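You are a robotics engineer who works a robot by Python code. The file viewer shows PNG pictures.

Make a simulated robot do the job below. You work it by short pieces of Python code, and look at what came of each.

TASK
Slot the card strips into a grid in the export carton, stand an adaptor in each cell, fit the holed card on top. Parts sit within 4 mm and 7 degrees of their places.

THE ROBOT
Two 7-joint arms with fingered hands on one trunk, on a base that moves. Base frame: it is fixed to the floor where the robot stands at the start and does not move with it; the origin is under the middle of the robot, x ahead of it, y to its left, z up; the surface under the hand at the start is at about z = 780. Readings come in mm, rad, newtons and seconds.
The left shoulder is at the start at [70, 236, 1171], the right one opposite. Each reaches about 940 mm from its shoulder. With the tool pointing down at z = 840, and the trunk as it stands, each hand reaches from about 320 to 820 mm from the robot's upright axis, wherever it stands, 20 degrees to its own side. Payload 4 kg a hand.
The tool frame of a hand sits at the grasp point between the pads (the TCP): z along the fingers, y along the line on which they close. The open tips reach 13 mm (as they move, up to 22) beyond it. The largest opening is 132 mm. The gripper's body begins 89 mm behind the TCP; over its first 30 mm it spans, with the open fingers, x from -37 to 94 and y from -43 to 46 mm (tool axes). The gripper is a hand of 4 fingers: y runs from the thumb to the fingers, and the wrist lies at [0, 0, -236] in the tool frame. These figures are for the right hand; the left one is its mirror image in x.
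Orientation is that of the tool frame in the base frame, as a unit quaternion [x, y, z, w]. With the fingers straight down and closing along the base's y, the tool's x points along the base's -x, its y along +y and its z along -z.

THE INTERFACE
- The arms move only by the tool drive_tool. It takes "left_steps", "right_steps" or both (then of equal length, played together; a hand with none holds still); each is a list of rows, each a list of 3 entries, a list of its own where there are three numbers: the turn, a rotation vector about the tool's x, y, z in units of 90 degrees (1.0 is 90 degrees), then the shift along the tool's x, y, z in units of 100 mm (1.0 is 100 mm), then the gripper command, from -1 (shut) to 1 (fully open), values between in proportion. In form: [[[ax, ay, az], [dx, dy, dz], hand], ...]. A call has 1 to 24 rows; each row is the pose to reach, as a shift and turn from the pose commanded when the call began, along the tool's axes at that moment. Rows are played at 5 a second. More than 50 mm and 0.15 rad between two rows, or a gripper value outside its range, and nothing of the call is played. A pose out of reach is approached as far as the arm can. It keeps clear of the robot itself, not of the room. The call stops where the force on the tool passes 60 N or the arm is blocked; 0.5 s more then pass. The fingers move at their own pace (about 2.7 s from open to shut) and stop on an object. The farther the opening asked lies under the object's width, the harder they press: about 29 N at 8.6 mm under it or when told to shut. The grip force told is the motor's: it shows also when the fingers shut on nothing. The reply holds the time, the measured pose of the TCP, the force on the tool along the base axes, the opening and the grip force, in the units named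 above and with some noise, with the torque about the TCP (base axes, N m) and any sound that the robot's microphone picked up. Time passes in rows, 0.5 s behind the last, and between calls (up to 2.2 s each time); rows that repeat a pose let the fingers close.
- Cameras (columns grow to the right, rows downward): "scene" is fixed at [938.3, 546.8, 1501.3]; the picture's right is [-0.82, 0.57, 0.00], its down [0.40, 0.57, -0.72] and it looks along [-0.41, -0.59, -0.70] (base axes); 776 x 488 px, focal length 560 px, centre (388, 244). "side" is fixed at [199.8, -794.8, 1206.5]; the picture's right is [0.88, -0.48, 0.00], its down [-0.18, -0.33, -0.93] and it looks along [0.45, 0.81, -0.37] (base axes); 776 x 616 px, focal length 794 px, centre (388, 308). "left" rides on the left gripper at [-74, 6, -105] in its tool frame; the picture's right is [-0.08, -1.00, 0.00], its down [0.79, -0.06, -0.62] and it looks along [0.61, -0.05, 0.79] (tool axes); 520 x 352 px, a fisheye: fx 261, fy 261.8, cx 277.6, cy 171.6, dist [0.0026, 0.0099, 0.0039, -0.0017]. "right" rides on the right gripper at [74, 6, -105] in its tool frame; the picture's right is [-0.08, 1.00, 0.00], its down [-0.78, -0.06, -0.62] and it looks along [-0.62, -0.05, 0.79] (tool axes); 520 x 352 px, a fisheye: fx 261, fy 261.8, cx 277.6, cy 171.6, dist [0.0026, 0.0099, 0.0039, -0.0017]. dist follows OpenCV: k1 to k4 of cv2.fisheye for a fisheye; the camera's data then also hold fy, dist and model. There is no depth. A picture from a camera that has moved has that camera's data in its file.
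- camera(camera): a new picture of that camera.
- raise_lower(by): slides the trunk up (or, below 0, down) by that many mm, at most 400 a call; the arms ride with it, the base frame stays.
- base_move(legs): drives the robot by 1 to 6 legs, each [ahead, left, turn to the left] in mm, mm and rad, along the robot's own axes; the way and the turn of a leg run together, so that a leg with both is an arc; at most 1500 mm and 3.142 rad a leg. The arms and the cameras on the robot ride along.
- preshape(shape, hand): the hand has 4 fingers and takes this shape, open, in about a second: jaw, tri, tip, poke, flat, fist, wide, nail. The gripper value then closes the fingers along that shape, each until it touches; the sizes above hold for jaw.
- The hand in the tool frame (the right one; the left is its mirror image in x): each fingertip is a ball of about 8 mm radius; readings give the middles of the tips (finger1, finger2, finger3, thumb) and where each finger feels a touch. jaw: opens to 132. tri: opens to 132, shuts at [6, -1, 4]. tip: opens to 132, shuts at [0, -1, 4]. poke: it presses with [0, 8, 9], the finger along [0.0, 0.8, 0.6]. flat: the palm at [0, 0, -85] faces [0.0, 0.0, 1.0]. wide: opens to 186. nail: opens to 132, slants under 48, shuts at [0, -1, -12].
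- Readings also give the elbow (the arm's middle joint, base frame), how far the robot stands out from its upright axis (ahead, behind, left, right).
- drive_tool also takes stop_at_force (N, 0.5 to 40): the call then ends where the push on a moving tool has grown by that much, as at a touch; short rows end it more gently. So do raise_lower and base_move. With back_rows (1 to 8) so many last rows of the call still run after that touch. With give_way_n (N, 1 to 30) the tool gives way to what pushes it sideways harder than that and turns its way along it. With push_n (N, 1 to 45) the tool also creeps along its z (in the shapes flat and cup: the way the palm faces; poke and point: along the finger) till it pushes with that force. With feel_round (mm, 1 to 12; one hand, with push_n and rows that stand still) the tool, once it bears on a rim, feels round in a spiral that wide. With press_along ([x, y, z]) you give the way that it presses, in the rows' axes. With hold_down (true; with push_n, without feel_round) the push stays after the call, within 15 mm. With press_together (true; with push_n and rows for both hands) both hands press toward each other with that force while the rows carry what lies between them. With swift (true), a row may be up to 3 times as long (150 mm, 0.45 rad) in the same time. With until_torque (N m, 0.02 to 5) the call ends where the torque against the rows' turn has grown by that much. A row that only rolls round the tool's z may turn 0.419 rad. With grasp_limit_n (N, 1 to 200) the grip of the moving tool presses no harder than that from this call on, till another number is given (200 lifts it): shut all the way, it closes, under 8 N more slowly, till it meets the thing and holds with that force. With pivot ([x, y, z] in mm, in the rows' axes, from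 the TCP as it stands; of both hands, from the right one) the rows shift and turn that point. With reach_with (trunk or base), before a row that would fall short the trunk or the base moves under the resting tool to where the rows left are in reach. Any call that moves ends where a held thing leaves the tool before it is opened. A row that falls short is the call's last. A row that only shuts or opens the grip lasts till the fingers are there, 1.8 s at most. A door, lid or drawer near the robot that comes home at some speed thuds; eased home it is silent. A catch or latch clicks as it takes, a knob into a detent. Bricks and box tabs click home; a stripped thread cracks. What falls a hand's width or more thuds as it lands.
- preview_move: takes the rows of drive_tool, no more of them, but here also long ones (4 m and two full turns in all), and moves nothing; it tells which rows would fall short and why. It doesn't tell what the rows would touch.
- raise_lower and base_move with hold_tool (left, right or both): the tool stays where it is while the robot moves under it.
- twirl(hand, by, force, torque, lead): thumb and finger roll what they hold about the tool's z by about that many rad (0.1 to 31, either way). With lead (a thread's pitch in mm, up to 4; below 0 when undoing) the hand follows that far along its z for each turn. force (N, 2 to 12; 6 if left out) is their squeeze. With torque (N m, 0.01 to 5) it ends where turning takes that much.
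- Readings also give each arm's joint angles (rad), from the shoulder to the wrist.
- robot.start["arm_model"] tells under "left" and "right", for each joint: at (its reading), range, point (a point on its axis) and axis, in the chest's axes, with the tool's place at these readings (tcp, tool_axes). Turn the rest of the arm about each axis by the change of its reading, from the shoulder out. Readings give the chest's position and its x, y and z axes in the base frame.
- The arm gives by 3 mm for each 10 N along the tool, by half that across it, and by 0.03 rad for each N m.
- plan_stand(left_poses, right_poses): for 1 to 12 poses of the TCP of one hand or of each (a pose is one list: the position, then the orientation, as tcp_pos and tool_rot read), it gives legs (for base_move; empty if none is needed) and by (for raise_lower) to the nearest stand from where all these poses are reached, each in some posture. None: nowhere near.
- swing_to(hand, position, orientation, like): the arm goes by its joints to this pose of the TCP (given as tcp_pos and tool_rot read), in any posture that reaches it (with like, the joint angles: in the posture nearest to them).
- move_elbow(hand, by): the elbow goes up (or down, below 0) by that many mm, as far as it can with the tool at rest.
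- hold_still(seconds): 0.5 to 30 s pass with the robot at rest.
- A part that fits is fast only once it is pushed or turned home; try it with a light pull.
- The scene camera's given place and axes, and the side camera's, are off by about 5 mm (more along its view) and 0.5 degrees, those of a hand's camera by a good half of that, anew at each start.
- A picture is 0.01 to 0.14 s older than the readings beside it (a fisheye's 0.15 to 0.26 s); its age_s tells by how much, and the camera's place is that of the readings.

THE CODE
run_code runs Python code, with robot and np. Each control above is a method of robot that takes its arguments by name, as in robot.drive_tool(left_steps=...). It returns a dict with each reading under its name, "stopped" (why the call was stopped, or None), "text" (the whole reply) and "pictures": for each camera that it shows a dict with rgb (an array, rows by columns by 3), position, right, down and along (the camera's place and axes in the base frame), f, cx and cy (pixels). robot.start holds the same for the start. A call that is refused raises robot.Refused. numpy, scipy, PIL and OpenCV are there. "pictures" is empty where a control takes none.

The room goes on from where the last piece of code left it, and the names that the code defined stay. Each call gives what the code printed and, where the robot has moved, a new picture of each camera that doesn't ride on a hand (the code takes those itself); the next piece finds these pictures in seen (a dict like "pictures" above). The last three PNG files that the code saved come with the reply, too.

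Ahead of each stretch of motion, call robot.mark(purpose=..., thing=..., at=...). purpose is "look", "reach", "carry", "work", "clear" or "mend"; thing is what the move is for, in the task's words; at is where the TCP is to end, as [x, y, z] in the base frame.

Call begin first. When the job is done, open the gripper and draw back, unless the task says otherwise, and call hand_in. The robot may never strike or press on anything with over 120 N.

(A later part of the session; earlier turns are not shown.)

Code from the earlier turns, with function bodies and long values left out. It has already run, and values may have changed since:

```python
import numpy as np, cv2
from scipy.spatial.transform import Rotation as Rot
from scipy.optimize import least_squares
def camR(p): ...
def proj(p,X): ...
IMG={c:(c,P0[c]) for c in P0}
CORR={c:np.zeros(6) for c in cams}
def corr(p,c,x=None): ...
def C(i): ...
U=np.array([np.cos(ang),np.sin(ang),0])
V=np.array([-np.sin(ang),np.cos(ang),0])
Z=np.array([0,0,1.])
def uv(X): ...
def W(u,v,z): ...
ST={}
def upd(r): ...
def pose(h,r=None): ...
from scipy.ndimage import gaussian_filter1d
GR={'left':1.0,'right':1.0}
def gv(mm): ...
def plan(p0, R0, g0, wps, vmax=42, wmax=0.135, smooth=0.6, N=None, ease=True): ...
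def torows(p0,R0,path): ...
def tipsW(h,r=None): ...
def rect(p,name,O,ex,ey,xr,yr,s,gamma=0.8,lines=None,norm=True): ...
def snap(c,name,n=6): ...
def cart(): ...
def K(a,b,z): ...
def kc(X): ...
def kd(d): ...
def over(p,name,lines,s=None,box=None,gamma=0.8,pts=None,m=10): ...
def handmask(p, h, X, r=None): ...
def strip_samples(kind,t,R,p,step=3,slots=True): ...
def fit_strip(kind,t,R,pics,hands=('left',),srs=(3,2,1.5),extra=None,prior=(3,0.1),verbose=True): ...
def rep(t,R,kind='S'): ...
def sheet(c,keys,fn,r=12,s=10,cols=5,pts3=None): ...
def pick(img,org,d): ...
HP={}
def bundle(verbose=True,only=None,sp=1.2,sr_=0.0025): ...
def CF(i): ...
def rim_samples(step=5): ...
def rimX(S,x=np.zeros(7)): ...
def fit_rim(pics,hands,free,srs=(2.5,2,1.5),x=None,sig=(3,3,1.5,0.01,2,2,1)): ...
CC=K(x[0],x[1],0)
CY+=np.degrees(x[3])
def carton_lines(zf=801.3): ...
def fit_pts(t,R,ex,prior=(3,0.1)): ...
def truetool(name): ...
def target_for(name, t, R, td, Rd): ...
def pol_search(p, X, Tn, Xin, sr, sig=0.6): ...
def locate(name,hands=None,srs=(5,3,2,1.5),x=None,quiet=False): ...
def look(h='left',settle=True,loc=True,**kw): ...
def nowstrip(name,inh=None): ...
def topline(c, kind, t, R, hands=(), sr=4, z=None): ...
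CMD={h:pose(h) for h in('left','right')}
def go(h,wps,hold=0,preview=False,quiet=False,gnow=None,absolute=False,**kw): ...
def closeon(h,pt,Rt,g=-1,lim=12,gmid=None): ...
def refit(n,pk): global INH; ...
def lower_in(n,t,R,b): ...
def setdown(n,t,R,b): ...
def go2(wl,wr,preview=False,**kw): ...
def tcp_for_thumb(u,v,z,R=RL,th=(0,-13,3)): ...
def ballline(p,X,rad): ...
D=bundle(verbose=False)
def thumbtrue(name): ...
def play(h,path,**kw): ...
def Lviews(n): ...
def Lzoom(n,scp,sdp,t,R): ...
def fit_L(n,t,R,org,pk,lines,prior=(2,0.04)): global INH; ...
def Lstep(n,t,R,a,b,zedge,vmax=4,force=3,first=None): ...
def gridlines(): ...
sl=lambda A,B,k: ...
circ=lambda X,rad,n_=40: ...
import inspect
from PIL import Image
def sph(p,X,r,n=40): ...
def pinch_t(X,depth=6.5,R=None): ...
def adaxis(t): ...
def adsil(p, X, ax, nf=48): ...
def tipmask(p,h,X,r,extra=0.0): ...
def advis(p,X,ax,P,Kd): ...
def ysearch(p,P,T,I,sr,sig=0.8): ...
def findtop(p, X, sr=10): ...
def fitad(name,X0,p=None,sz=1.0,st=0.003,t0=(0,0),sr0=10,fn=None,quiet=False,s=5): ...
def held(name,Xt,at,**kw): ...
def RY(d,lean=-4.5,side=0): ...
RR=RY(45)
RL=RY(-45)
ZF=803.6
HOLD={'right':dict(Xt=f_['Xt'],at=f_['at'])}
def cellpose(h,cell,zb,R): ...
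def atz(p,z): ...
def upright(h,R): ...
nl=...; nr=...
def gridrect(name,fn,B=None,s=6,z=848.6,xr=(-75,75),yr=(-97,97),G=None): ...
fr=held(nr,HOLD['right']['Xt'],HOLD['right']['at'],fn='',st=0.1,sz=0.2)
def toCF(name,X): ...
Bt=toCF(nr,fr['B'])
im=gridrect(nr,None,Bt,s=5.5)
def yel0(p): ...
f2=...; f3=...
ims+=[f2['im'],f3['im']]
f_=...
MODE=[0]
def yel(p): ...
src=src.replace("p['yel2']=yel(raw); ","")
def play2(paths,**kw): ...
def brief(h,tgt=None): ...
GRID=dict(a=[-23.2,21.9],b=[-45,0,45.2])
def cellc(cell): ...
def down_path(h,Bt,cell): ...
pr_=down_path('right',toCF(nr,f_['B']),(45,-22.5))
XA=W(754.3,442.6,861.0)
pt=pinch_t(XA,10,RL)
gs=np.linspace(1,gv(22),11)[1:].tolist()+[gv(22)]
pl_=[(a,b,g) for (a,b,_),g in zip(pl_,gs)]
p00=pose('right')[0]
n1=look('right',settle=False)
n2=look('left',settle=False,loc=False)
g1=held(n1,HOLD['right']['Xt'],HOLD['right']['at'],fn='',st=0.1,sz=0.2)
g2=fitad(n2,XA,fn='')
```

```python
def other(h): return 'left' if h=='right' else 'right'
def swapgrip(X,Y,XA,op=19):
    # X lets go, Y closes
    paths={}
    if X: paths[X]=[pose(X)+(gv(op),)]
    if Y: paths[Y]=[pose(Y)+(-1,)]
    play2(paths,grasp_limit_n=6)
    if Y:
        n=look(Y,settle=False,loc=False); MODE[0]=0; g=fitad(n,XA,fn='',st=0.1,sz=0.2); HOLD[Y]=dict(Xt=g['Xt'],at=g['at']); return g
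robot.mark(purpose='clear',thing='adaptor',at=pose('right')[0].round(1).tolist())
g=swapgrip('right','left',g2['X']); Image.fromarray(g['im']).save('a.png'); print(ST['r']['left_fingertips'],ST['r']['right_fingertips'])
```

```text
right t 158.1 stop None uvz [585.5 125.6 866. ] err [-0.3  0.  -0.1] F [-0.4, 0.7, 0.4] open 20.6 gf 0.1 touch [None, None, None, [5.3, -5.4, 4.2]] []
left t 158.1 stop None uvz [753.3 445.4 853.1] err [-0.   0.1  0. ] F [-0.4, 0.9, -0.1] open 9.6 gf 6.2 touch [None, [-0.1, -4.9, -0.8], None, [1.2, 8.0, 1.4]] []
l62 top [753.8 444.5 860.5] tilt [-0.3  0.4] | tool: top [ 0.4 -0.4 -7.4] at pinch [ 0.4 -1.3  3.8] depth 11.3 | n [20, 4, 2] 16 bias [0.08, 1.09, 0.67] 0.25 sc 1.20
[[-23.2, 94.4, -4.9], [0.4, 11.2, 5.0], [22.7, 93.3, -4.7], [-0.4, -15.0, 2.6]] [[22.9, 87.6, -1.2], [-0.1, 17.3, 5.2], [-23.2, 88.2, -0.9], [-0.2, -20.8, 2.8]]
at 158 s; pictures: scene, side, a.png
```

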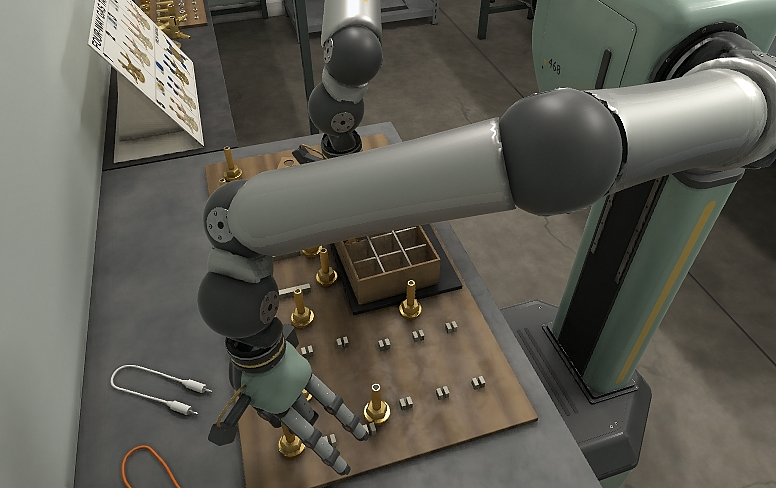

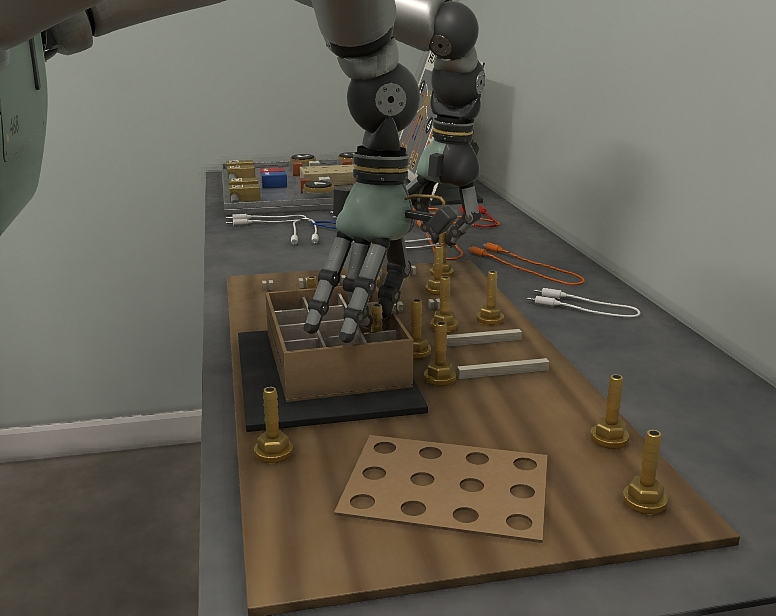

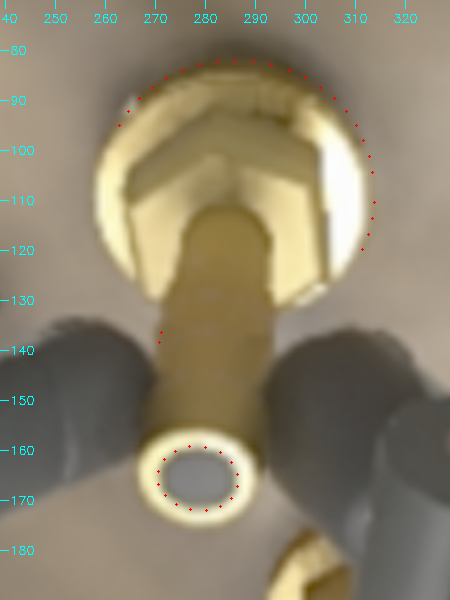

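```python
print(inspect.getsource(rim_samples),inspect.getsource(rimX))
CC0,CY0=CC.copy(),CY
snap('side','sd63',10); snap('scene','sc63',10); n1=look('right',settle=False,loc=False)
def carton_fit(names,srs=(7,4,2,1.5),apply=True,sgc=6.0):
    global CC,CY
    C0,Y0=CC.copy(),CY; S=rim_samples(4); Sm=S.copy(); Sm[:,2]=0.5; x=np.zeros(3+6*len(names))
    def setc(y):
        global CC,CY
        CC=C0+y[0]*U+y[1]*V; CY=Y0+y[2]
    sg=np.concatenate([[sgc,sgc,sgc/2]]+[[1.5]*3+[0.002]*3 if IMG[n][0] in('left','right') else [0.15]*3+[0.0002]*3 for n in names])
    cam=lambda y,i:corr(IMG[names[i]][1],IMG[names[i]][0],CORR[IMG[names[i]][0]]+y[3+6*i:9+6*i])
    for sr in srs:
        setc(x); X,Tn=rimX(S); Xm=rimX(Sm)[0]; O=[]
        for i,n in enumerate(names):
            c=IMG[n][0]; pc=cam(x,i); q,nn,s=pol_search(pc,X,Tn,Xm,sr if c!='scene' else min(sr,3)); ok=s>2.5
            if c in('left','right'): ok&=~handmask(C(n),c,X,IMG[n][1].get('reading'))&(q[:,1]<312)
            O.append((q,nn,ok))
        def f(y):
            setc(y); X=rimX(S)[0]
            return np.concatenate([y/sg]+[((proj(cam(y,i),X[ok])-q[ok])*nn[ok]).sum(1)/max(0.6,sr/4) for i,(q,nn,ok) in enumerate(O)])
        sol=least_squares(f,x,loss='cauchy',x_scale=sg); x=sol.x
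    setc(x if apply else x*0)
    if apply:
        for i,n in enumerate(names): HP[n]=x[3+6*i:9+6*i]
    print('carton shift',x[:3].round(2),'now',uv(CC).round(1),round(CY,2),'n',[int(o[2].sum()) for o in O],'med',np.median(np.abs(sol.fun[len(x):]*.6)).round(2),[ (camR(IMG[n][1]).T@x[3+6*i:6+6*i]).round(1).tolist() for i,n in enumerate(names)])
CC=CC0+4*U; CY=CY0
carton_fit(['sd63','sc63',n1])
a=over(CF('sd63'),None,carton_lines(ZF)[:2],box=(250,275,430,410),s=4,gamma=0.7); b=over(CF(n1),None,carton_lines(ZF)[:2],box=(100,0,500,300),s=1.8,gamma=0.7)
Image.fromarray(np.hstack([a[:540],b[:540]])).save('a.png')
```

```text
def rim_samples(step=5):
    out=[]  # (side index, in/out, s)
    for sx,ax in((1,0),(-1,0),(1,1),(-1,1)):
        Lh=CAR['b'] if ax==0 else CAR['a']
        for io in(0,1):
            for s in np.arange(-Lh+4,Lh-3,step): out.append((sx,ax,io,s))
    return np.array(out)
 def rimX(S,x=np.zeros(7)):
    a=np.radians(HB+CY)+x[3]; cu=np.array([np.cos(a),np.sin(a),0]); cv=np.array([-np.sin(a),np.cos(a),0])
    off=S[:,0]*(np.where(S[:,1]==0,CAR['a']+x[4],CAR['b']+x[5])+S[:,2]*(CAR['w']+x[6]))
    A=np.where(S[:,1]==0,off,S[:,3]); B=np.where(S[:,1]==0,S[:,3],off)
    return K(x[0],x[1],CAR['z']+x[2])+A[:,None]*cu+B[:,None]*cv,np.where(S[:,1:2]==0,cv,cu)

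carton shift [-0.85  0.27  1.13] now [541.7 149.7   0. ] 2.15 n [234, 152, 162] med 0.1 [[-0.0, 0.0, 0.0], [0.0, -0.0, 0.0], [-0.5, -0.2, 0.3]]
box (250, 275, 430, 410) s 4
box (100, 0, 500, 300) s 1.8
at 158 s; pictures: a.png
```

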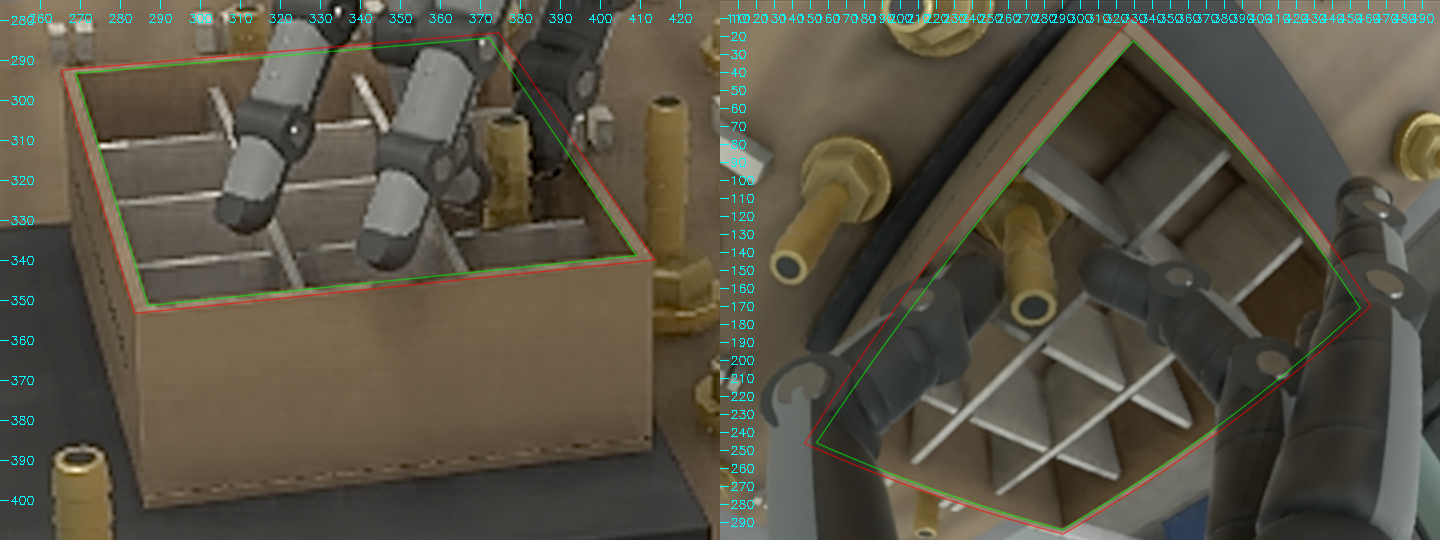

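```python
def dense(p0,R0,g0,wps,sig=20):
    Ps=[p0]+[w[0] for w in wps]; Rs=[R0]+[w[1] for w in wps]; Gs=[g0]+[w[2] for w in wps]; A=[]
    for i in range(len(wps)):
        a=Rot.from_matrix(Rs[i].T@Rs[i+1]).as_rotvec(); n=max(2,int(max(np.linalg.norm(Ps[i+1]-Ps[i]),np.linalg.norm(a)*300)))
        for t in np.arange(n)/n: A.append(np.concatenate([Ps[i]+(Ps[i+1]-Ps[i])*t,Rot.from_matrix(R0.T@Rs[i]@Rot.from_rotvec(a*t).as_matrix()).as_rotvec(),[Gs[i]+(Gs[i+1]-Gs[i])*t]]))
    A.append(np.concatenate([Ps[-1],Rot.from_matrix(R0.T@Rs[-1]).as_rotvec(),[Gs[-1]]])); A=np.array(A); k=int(3*sig)+1
    B=np.vstack([2*A[0]-A[np.minimum(np.arange(k,0,-1),len(A)-1)],A,2*A[-1]-A[np.maximum(len(A)-1-np.arange(1,k+1),0)]])
    S=gaussian_filter1d(B,sig,axis=0,mode='nearest',truncate=3)[k:-k]; S[:,6]=A[:,6]
    w=np.clip(np.minimum(np.arange(len(A)),np.arange(len(A))[::-1])/(1.5*sig),0,1)[:,None]**2
    return A*(1-w)+S*w
def timed(A,vmax=42,v0=5,v1=3.5,k0=0.75,k1=0.65):
    ds=np.maximum(np.linalg.norm(np.diff(A[:,:3],axis=0),axis=1),np.linalg.norm(np.diff(A[:,3:6],axis=0),axis=1)*vmax/0.135)+1e-6
    s=np.concatenate([[0],np.cumsum(ds)]); m=(s[1:]+s[:-1])/2; v=np.minimum(vmax,np.minimum(v0+k0*m,v1+k1*(s[-1]-m)))
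    return np.concatenate([[0],np.cumsum(ds/v)])
def flow(W_,preview=False,N=None,sig=20,tk={},**kw):
    st_={h:pose(h) for h in W_}; A={h:dense(*st_[h],GR[h],W_[h],sig) for h in W_}; T={h:timed(A[h],**tk) for h in W_}
    N=N or int(np.ceil(max(t[-1] for t in T.values()))); P={}
    for h in W_:
        tt=np.arange(1,N+1)/N*T[h][-1]; a=np.stack([np.interp(tt,T[h],A[h][:,j]) for j in range(7)],1)
        P[h]=[(x[:3],st_[h][1]@Rot.from_rotvec(x[3:6]).as_matrix(),float(x[6])) for x in a]
    ST['P']=P
    if preview:
        pos={h:np.array([x[0] for x in P[h]]) if h in P else np.tile(pose(h)[0],(N,1)) for h in('left','right')}
        dmin=np.linalg.norm((pos['left']-pos['right'])[:,:2],axis=1).min()
        tx=robot.preview_move(**{h+'_steps':torows(*st_[h],P[h][-24:]) for h in P})['text']; ok='every row is in reach' in tx and 'short' not in tx.split('fingertips')[0]
        print('rows',N,'hands apart >= %.0f'%dmin,tx[:60].replace('\n',' ') if ok else tx[:700]); return ok and N<=24 and dmin>150
    return play2(P,**kw)
def wp_carry(h,cell,Rn,zb=861):
    p,R=pose(h); Rc=upright(h,Rn); ph=cellpose(h,cellc(cell),zb,Rc); zt=ph[2]+32
    return [(atz(p,zt),R,-1),(atz(ph,zt),Rc,-1),(ph,Rc,-1)]
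XB={'left':0.0,'right':0.7}
def wp_pick(h,X,Rp,depth=9.5,via=[]):
    p,R=pose(h); pt=pinch_t(X,depth,Rp)-XB[h]*Rp[:,0]; zt=max(p[2]+50,pt[2]+58)
    return [(p+14*Z,R,gv(22)),(atz(p,zt),R,gv(28))]+via+[(atz(pt,zt),Rp,gv(28)),(pt+16*Z,Rp,gv(28)),(pt,Rp,gv(22))]
def lookboth(X,Y,XA,cell,settle=True):
    if settle: upd(robot.hold_still(seconds=0.5))
    ims=[]; o={}
    if X:
        nx=look(X,settle=False,loc=False); snap('side','sdx',6); carton_fit([nx,'sdx'],sgc=1.0)
        MODE[0]=1; g=held(nx,HOLD[X]['Xt'],HOLD[X]['at'],fn='',st=0.1,sz=0.2,s=4); Bt=toCF(nx,g['B']); o.update(B=Bt,g=g,nx=nx)
        print('flange',kc(Bt).round(1),'cell',np.round(cellc(cell),1)); ims+=[g['im'],gridrect(nx,None,Bt,s=4.8,xr=(cell[0]-50,cell[0]+50),yr=(cell[1]-50,cell[1]+50))[:480]]
    if Y:
        ny=look(Y,settle=False,loc=False); MODE[0]=0; g=fitad(ny,XA,fn='',s=4); o.update(gy=g,ny=ny); ims.append(g['im'])
    hh=min(len(i) for i in ims); Image.fromarray(np.hstack([i[:hh] for i in ims])).save('a.png'); return o
cell=(45,22.5); XA=D['A2']
W_={'left':wp_carry('left',cell,RY(-60)),'right':wp_pick('right',XA,RR)}
if flow(W_,preview=True):
    for h in W_: print(h,[uv(x[0]).round(0).astype(int).tolist() for x in ST['P'][h]])
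    robot.mark(purpose='carry',thing='adaptor',at=W_['left'][-1][0].round(1).tolist())
    flow(W_); o=lookboth('left','right',XA,cell)
```

```text
rows 15 hands apart >= 313 every row is in reach left fingertips at the last pose, as n
left [[753, 445, 860], [753, 445, 874], [753, 445, 903], [751, 441, 943], [732, 410, 955], [711, 377, 955], [689, 343, 955], [668, 309, 955], [647, 275, 955], [626, 241, 955], [605, 207, 954], [590, 183, 948], [586, 175, 936], [585, 175, 927], [585, 175, 923]]
right [[586, 126, 872], [586, 126, 883], [589, 122, 904], [611, 100, 916], [636, 75, 916], [661, 50, 916], [687, 24, 916], [712, -1, 916], [737, -26, 916], [762, -52, 915], [781, -71, 899], [783, -72, 878], [783, -72, 866], [783, -72, 859], [783, -72, 855]]
left t 162.3 stop None uvz [586.4 173.  924.6] err [ 1.  -2.1  2. ] F [0.8, -0.2, -1.6] open 8.8 gf 6.2 touch [None, [-1.8, -4.9, -0.2], None, [0.4, 7.8, 2.0]] []
right t 162.3 stop None uvz [781.5 -71.5 855. ] err [-1.5  1.   0. ] F [-0.4, -0.6, 0.2] open 23.9 gf 0.0 touch None []
carton shift [0.82 0.12 0.14] now [542.5 149.8   0. ] 2.29 n [228, 277] med 0.1 [[-0.3, -0.6, 0.6], [-0.0, 0.0, -0.0]]
l64 top [586.8 172.6 931.9] tilt [ 0.2 -0. ] | tool: top [-0.1 -0.1 -7.4] at pinch [-0.1 -1.   4. ] depth 11.4 | n [19, 6, 2] 16 bias [0.03, -0.06, 1.32] 0.11 sc 1.40
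flange [ 44.8  20.4 863.5] cell [44.7 22.6]
r65 top [784.  -72.2 860.3] tilt [ 0.4 -0.1] | tool: top [ 2.5 -0.6 -5.5] at pinch [ 2.5 -1.3  3.8] depth 9.3 | n [17, 6, 24] 16 bias [-0.17, 1.03, 0.18] -0.06 sc 1.63
at 163 s; pictures: scene, side, a.png
```

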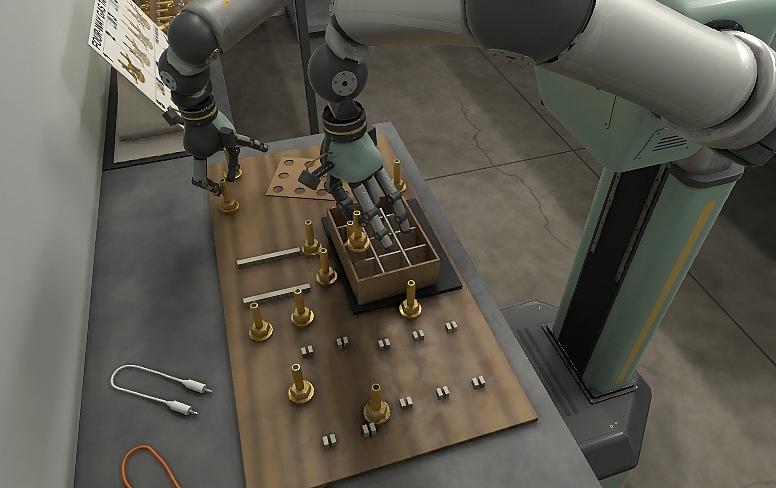

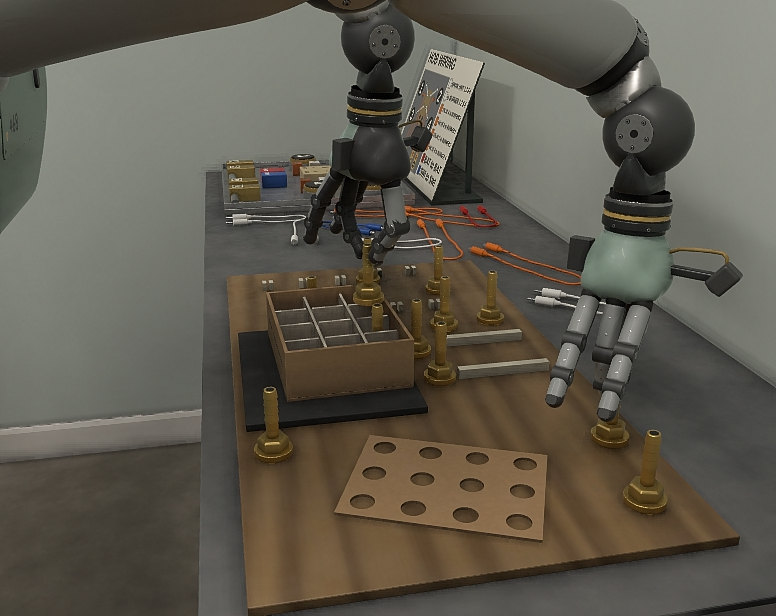

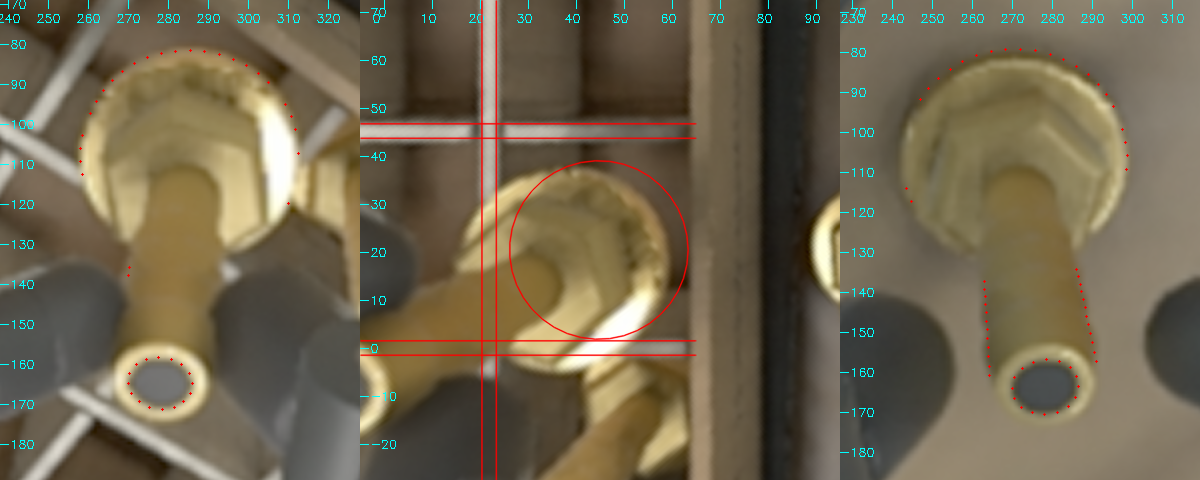

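```python
def ycorr(Y,g,depth=9.5):
    p,R=pose(Y); e=np.array([g['Sp'][0]-XB[Y],g['Sp'][1]+0.9,0]); d=R@e; d[2]=0
    if abs(e[0])<0.9 and abs(e[1])<1.8 and abs(g['depth']-depth)<1.6: return None
    d[2]=np.clip(g['depth']-depth,-3,3) if abs(g['depth']-depth)>1.0 else 0
    return [(p+d,R,GR[Y])]
def lower(X,Y,o,cell,bias=(0,0)):
    paths={}; cu,cv=cart(); Bt=o['B']-bias[0]*cu-bias[1]*cv
    paths[X]=down_path(X,Bt,cell); yc=ycorr(Y,o['gy']) if Y else None
    if yc: paths[Y]=yc
    robot.mark(purpose='carry',thing='adaptor',at=paths[X][-3][0].round(1).tolist())
    z0=pose(X)[0][2]; play2(paths,stop_at_force=3); went=z0-pose(X)[0][2]
    print('went down %.1f of %.1f'%(went,o['B'][2]-ZF)); o['ok']=went>o['B'][2]-ZF-3.5
    nx=look(X,settle=False,loc=False); snap('side','sdx',6); carton_fit([nx,'sdx'],sgc=1.0)
    MODE[0]=1; g=held(nx,HOLD[X]['Xt'],HOLD[X]['at'],fn='',st=0.01,sz=0.2,s=4,quiet=True); print('top',kc(toCF(nx,g['X'])).round(1),'in tool',g['Xt'].round(1)); ims=[g['im']]
    T=tipsW(X); print('thumb',kc(toCF(nx,T[3])).round(1),'finger',kc(toCF(nx,T[1])).round(1))
    if Y:
        ny=look(Y,settle=False,loc=False); MODE[0]=0; o['gy']=fitad(ny,o['gy']['X'],fn='',s=4); ims.append(o['gy']['im'])
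    Image.fromarray(np.hstack(ims)).save('a.png'); return o
o=lower('left','right',o,cell,bias=(-0.3,0))
```

```text
left t 166.5 stop stopped in row 16 (left hand): the force on the tool changed by as much as was asked; the commanded pose now lies on the row's line, as far along as the tool got uvz [585.2 174.1 867.1] err [-0.8 -1.1  4.9] F [0.4, 0.0, 0.4] open 8.9 gf 6.2 touch [None, [0.1, -5.0, 0.1], None, [0.0, 7.9, 1.3]] []
right t 166.5 stop stopped in row 16 (left hand): the force on the tool changed by as much as was asked; the commanded pose now lies on the row's line, as far along as the tool got uvz [782.7 -72.4 856.7] err [-0.3 -0.2  1.8] F [-0.9, -0.2, -1.0] open 23.9 gf 0.0 touch None []
went down 57.5 of 59.9
carton shift [-0.06 -0.17 -0.05] now [542.5 149.6   0. ] 2.24 n [168, 254] med 0.11 [[0.7, -0.2, -0.8], [-0.0, 0.0, -0.0]]
top [ 44.6  22.1 873.6] in tool [ 0.1 -0.1 -7.4]
thumb [ 52.1  10.2 862.5] finger [ 39.   32.8 861.7]
r67 top [783.6 -72.2 861.3] tilt [ 0.1 -0. ] | tool: top [ 0.5 -0.3 -4.6] at pinch [ 0.4 -1.   3.8] depth 8.5 | n [18, 7, 24] 16 bias [-0.03, 1.26, 0.18] -0.06 sc 1.65
at 166 s; pictures: scene, side, a.png
```

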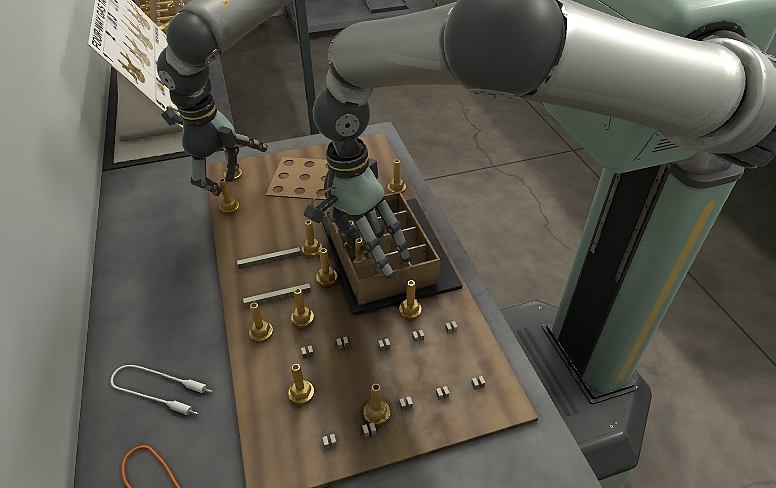

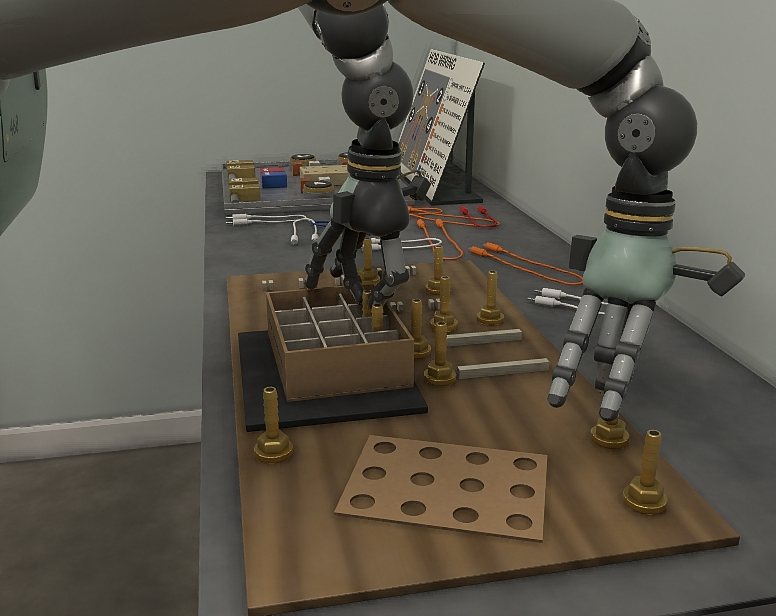

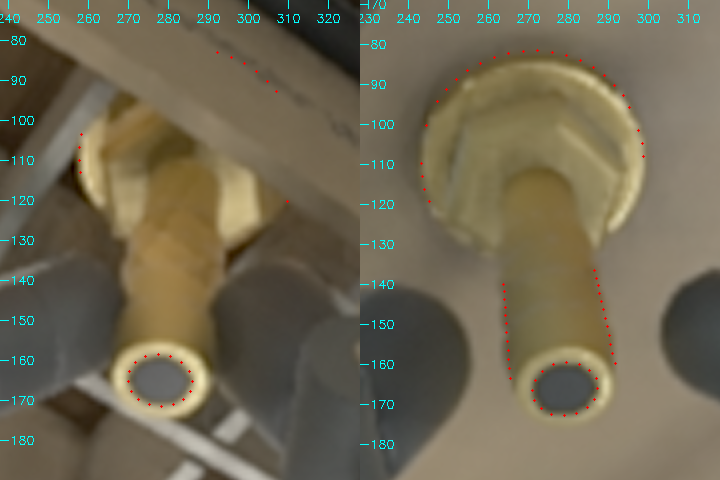

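```python
ZF=804.2
def swap(X,Y,o,op=14):
    robot.mark(purpose='clear' if X else 'reach',thing='adaptor',at=pose(X or Y)[0].round(1).tolist())
    g=swapgrip(X,Y,o['gy']['X'] if Y else None,op)
    if X: print(X,'tips',ST['r'][X+'_fingertips'])
    if Y:
        r=ST['r']; T=r.get(Y+'_touch'); F=r[Y+'_fingertips']
        good=bool(T and T[1] and T[3]) and 7.5<r[Y+'_opening']<11.5 and abs(g['Sp'][0]-XB[Y])<2.0 and g['depth']>6.5 and abs((T[1][0]-F[1][0]+T[3][0]-F[3][0])/2)<2.2
        print('good grip',good); Image.fromarray(g['im']).save('g.png'); return good
good=swap('left','right',o)
```

```text
left t 168.0 stop None uvz [585.2 174.1 867. ] err [ 0.   0.  -0.1] F [-0.6, -0.6, -0.4] open 13.2 gf 0.1 touch None []
right t 168.0 stop None uvz [782.8 -72.4 856.7] err [0.1 0.  0. ] F [-0.6, -0.8, 0.8] open 9.5 gf 5.5 touch [None, [-1.1, -5.1, 1.1], None, [0.8, 8.2, 1.6]] []
r68 top [783.8 -72.2 861.4] tilt [0.6 0.1] | tool: top [ 0.5 -0.4 -4.7] at pinch [ 0.4 -1.   3.7] depth 8.4 | n [18, 7, 5] 16 bias [-0.02, 0.66, 0.14] -0.12 sc 1.62
left tips [[-22.9, 92.9, -4.3], [-0.7, 14.6, 5.1], [22.7, 94.9, -5.8], [0.3, -16.8, 3.8]]
good grip True
at 168 s; pictures: scene, side, g.png
```

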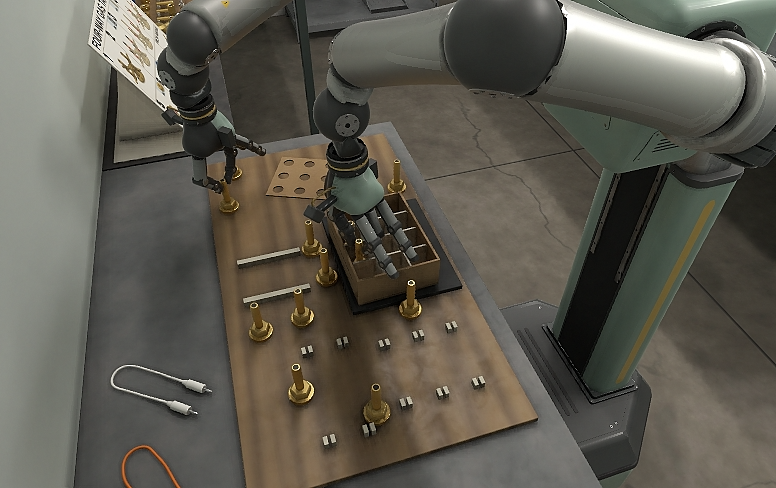

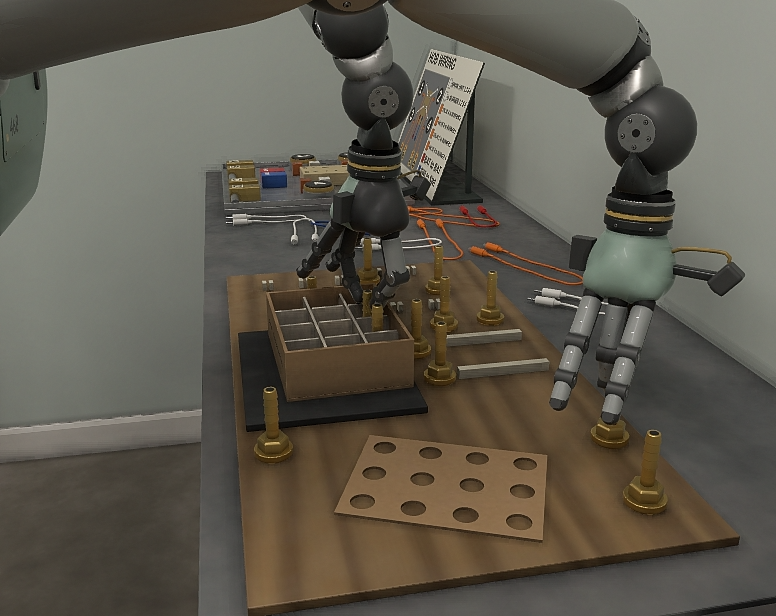

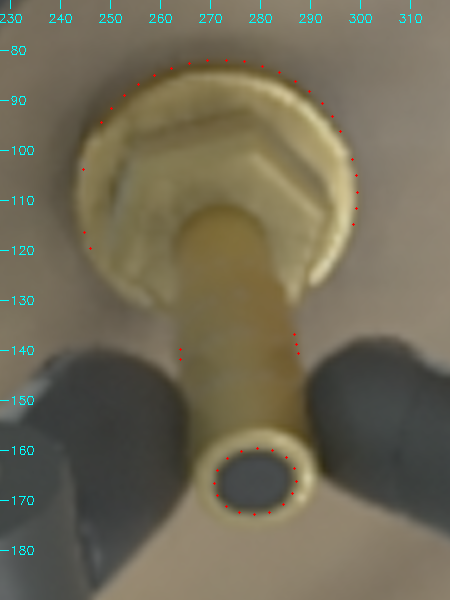

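```python
def cycle(X,cell,Rn,Y,key,Rp,bias=(0,0),via=[],stage=3):
    global o
    XA=D[key] if Y else None
    W_={X:wp_carry(X,cell,Rn)}
    if Y: W_[Y]=wp_pick(Y,XA,Rp,via=via)
    if not flow(W_,preview=True): return False
    robot.mark(purpose='carry',thing='adaptor',at=W_[X][-1][0].round(1).tolist())
    r=flow(W_); o=lookboth(X,Y,XA,cell); A=np.array(Image.open('a.png'))
    k=kc(o['B']); c=cellc(cell); g=o['g']
    sane=not r['stopped'] and np.hypot(k[0]-c[0],k[1]-c[1])<5 and np.degrees(np.linalg.norm(g['t']))<2.6 and np.linalg.norm(g['Xt']-HOLD[X]['Xt'])<1.2
    if Y: sane=sane and np.linalg.norm((o['gy']['X']-XA)[:2])<4.5 and abs(o['gy']['X'][2]-860.6)<2.5
    if not sane or stage<2: print('sane',sane); return False
    return finish(X,Y,cell,bias,A)
def finish(X,Y,cell,bias=(0,0),A=None):
    global o
    if A is not None: Image.fromarray(A).save('a0.png')
    o=lower(X,Y,o,cell,bias)
    if not o['ok']: print('not down'); return False
    if Y:
        g=o['gy']
        if not(abs(g['Sp'][0]-XB[Y])<1.35 and abs(g['Sp'][1]+0.9)<2.8 and 7.4<g['depth']<12): print('pinch not centred'); return False
    return swap(X,Y,o)
cell=(45,-67.5)
print(cycle('right',cell,RY(48),'left','A10',RL,bias=(-0.3,0.2)))
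```

```text
rows 13 hands apart >= 316 every row is in reach left fingertips at the last pose, as n
right t 171.7 stop None uvz [590.2  82.4 925. ] err [ 1.2 -1.3 -0.3] F [0.6, 0.5, -1.4] open 9.2 gf 5.9 touch [None, [0.2, -4.3, 0.1], None, [2.0, 6.6, 0.0]] []
left t 171.7 stop None uvz [633.3 435.7 855. ] err [-0.3  2.4  0.1] F [0.0, -1.7, 0.9] open 22.0 gf 0.0 touch None []
carton shift [ 0.09 -0.17  0.01] now [542.6 149.5   0. ] 2.25 n [205, 243] med 0.19 [[-0.3, 0.3, 1.3], [0.0, 0.0, -0.0]]
r69 top [591.5  82.2 929.7] tilt [ 0.5 -0.2] | tool: top [ 1.2 -0.3 -4.7] at pinch [ 1.  -0.9  4.4] depth 9.1 | n [20, 8, 1] 16 bias [0.0, 0.0, 1.23] -0.05 sc 1.57
flange [ 45.3 -68.6 862. ] cell [ 44.7 -67.5]
l70 top [634.2 431.9 859.8] tilt [0. 0.] | tool: top [ 2.1 -2.9 -5. ] at pinch [ 2.1 -3.7  4.2] depth 9.3 | n [18, 0, 16] 16 bias [-0.03, None, -0.03] 0.1 sc 1.36
right t 175.8 stop stopped in row 15 (right hand): the force on the tool changed by as much as was asked; the commanded pose now lies on the row's line, as far along as the tool got uvz [590.3  84.8 869.3] err [1.1 1.1 4.6] F [1.3, -0.2, 0.9] open 9.9 gf 6.2 touch [None, [-0.3, -5.0, -0.8], None, [0.1, 6.0, 1.7]] []
left t 175.8 stop stopped in row 15 (right hand): the force on the tool changed by as much as was asked; the commanded pose now lies on the row's line, as far along as the tool got uvz [634.1 433.2 855.4] err [0.3 0.8 0.4] F [-0.7, 0.0, 0.3] open 22.0 gf 0.0 touch None []
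went down 55.7 of 57.8
carton shift [-0.06  0.27  0.02] now [542.5 149.7   0. ] 2.27 n [103, 208] med 0.19 [[-1.3, 0.8, -0.3], [0.0, -0.0, -0.0]]
top [ 44.1 -66.7 873.7] in tool [ 0.6  0.3 -4.7]
thumb [ 53.6 -56.8 865.3] finger [ 35.9 -75.2 864. ]
l72 top [633.9 433.3 861. ] tilt [-0.1  0. ] | tool: top [-0.   0.7 -5.6] at pinch [-0.1 -0.2  4.2] depth 9.8 | n [17, 0, 24] 16 bias [0.14, None, 0.18] 0.09 sc 1.41
right t 177.6 stop None uvz [590.3  84.8 869.2] err [ 0.   0.  -0.1] F [-0.4, 1.3, 0.0] open 14.2 gf 0.1 touch None []
left t 177.6 stop None uvz [633.9 432.8 855.7] err [-0.2 -0.4  0.3] F [0.8, -0.1, -0.1] open 8.7 gf 5.9 touch [None, [0.9, -6.1, -0.5], None, [1.1, 6.7, -0.7]] []
l73 top [633.8 432.9 861. ] tilt [-0.6  0.5] | tool: top [ 0.   0.6 -5.3] at pinch [-0.  -0.4  4.6] depth 9.9 | n [16, 7, 3] 16 bias [-0.12, 0.84, 0.84] -0.0 sc 1.40
right tips [[23.2, 77.2, 4.2], [0.0, 14.3, 5.9], [-23.0, 77.3, 3.6], [0.3, -15.5, 2.2]]
good grip True
True
at 178 s; pictures: scene, side, a0.png, a.png, g.png
```

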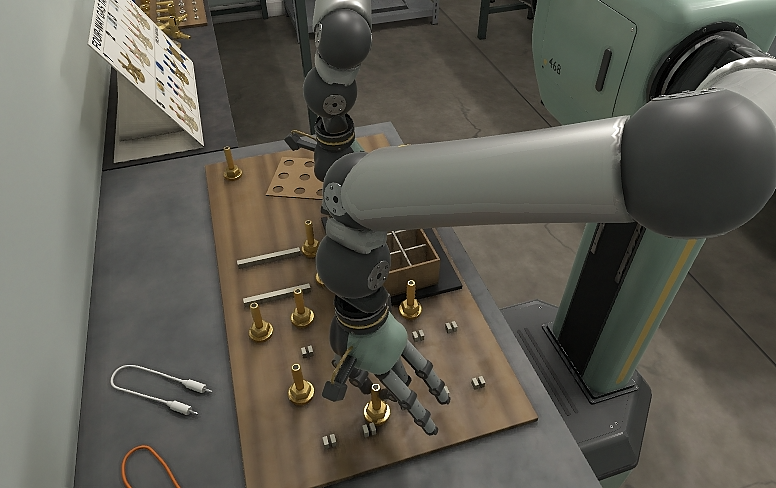

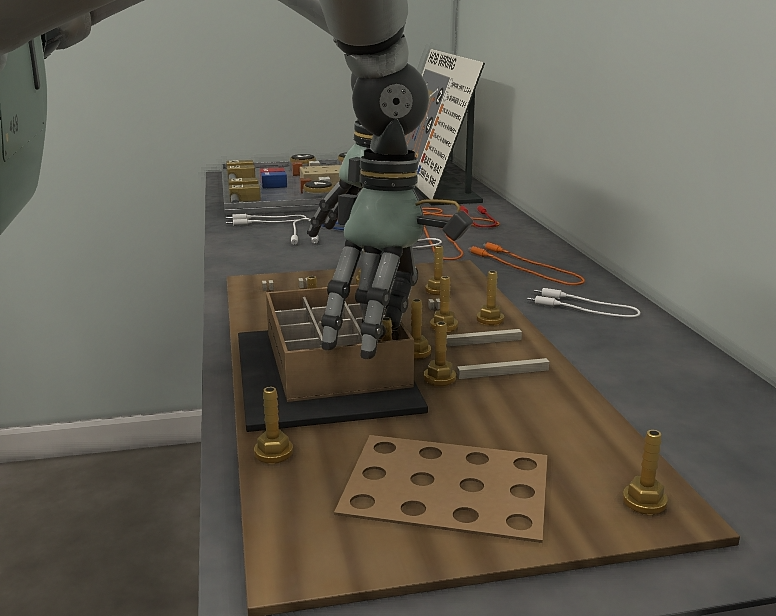

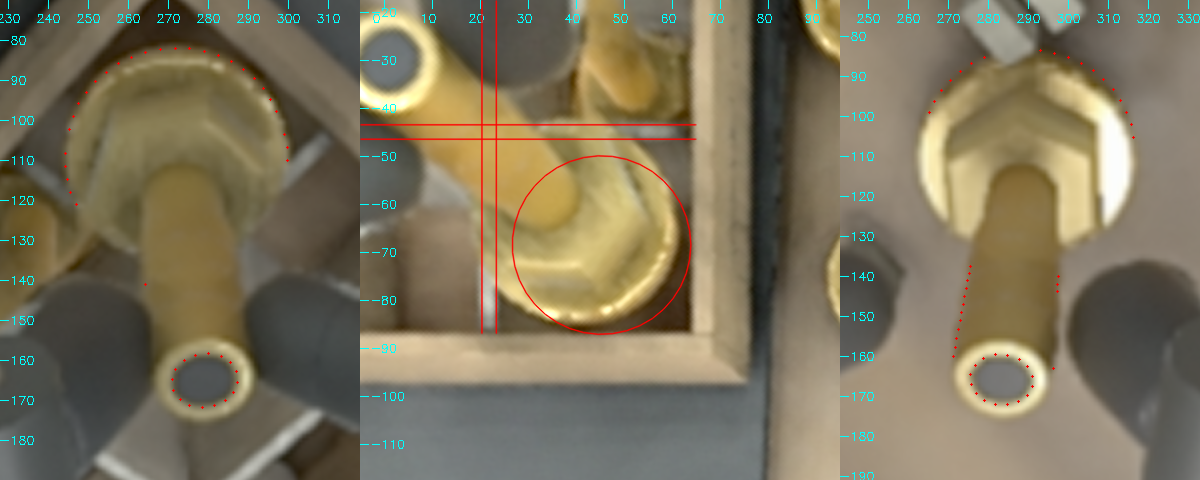

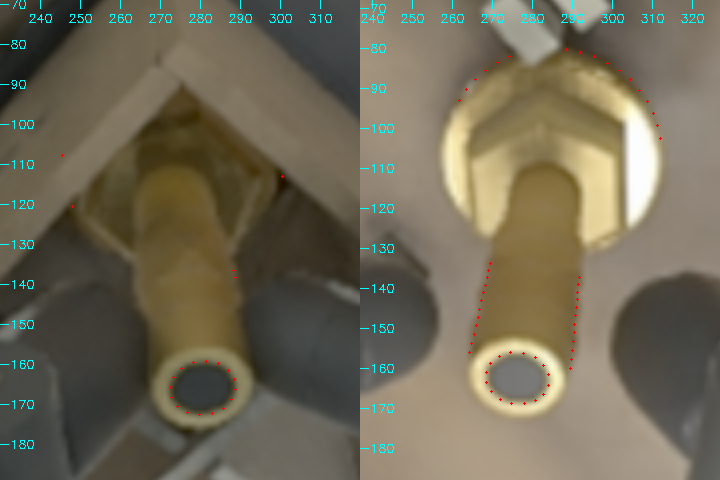

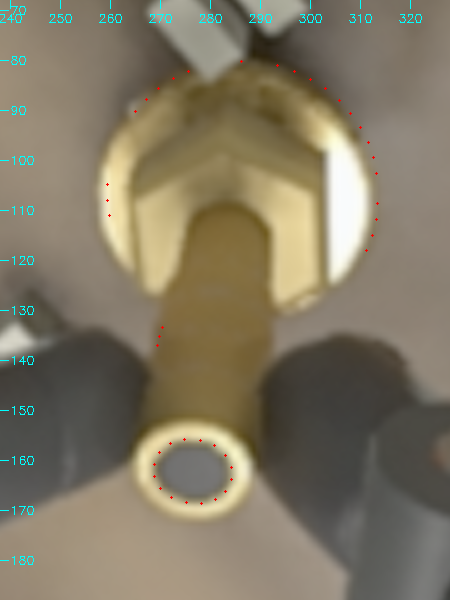

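```python
exec(inspect.getsource(wp_pick).replace("(pt,Rp,gv(22))]","(pt,Rp,gv(24))]"))
cell=(45,67.5)
print(cycle('left',cell,RY(-48),'right','A1',RR,bias=(-0.3,-0.2)))
```

```text
rows 14 hands apart >= 351 every row is in reach left fingertips at the last pose, as n
left t 181.6 stop None uvz [584.2 219.6 923.1] err [-0.3  0.6 -1.6] F [-0.2, 0.9, -0.5] open 8.7 gf 6.0 touch [None, [0.0, -5.6, 0.6], None, [0.6, 7.0, -0.8]] []
right t 181.6 stop None uvz [ 763.7 -175.5  852.4] err [-0.6  0.2 -2.6] F [0.5, -0.5, -0.4] open 23.3 gf 0.1 touch None []
carton shift [-0.    0.12  0.01] now [542.5 149.9   0. ] 2.28 n [199, 287] med 0.1 [[-0.4, -1.3, -0.1], [0.0, 0.0, -0.0]]
l74 top [584.4 219.3 928.4] tilt [ 1.6 -1.2] | tool: top [-0.2  0.3 -5.3] at pinch [-0.2 -0.4  4.6] depth 9.9 | n [20, 9, 1] 16 bias [0.07, 0.16, 1.35] 0.08 sc 1.34
flange [ 42.9  67.9 859.3] cell [44.7 67.6]
r75 top [ 766.6 -177.   860.6] tilt [ 0.2 -0.2] | tool: top [ 2.3 -0.  -7.5] at pinch [ 2.4 -1.   4.7] depth 12.2 | n [20, 7, 24] 16 bias [-0.15, 1.15, 0.12] -0.1 sc 1.60
left t 185.4 stop None uvz [586.  218.  867.7] err [ 0.3 -0.8  2.2] F [0.4, 0.3, 2.3] open 8.6 gf 5.1 touch [None, [-0.6, -6.0, 1.0], None, [-0.4, 6.9, 1.9]] []
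right t 185.4 stop None uvz [ 765.1 -174.8  855.2] err [-0.6  2.1 -0.6] F [-0.3, 0.5, 0.7] open 23.3 gf 0.0 touch None []
went down 55.4 of 55.1
carton shift [ 0.   -0.06  0.02] now [542.5 149.8   0. ] 2.3 n [117, 268] med 0.13 [[-0.8, 0.1, 0.1], [0.0, 0.0, -0.0]]
top [ 45.2  67.2 873.1] in tool [-0.4  1.2 -5.2]
thumb [ 53.   56.8 864.1] finger [ 35.4  75.9 864.9]
r77 top [ 766.5 -175.6  860.8] tilt [ 0.1 -0.2] | tool: top [ 1.6  0.  -5.6] at pinch [ 1.6 -0.8  4.7] depth 10.4 | n [19, 7, 24] 16 bias [-0.26, 0.94, 0.15] -0.1 sc 1.60
left t 186.9 stop None uvz [586.3 217.5 865.6] err [ 0.3 -0.6 -2.1] F [1.3, -0.1, -0.4] open 12.6 gf 0.0 touch None []
right t 186.9 stop None uvz [ 765.1 -174.7  854.9] err [-0.   0.1 -0.3] F [0.1, 0.5, -0.1] open 8.4 gf 5.5 touch [None, [1.1, -5.3, 0.1], None, [1.4, 8.2, -0.4]] []
r78 top [ 766.3 -176.1  860.9] tilt [ 0.2 -0.8] | tool: top [ 1.8  0.6 -6. ] at pinch [ 1.8 -0.4  4.8] depth 10.8 | n [20, 8, 5] 16 bias [-0.03, 1.26, 0.38] -0.07 sc 1.58
left tips [[-23.6, 93.0, -4.1], [-0.1, 15.3, 5.4], [23.7, 91.8, -3.9], [0.5, -16.1, 3.3]]
good grip True
True
at 187 s; pictures: scene, side, a0.png, a.png, g.png
```

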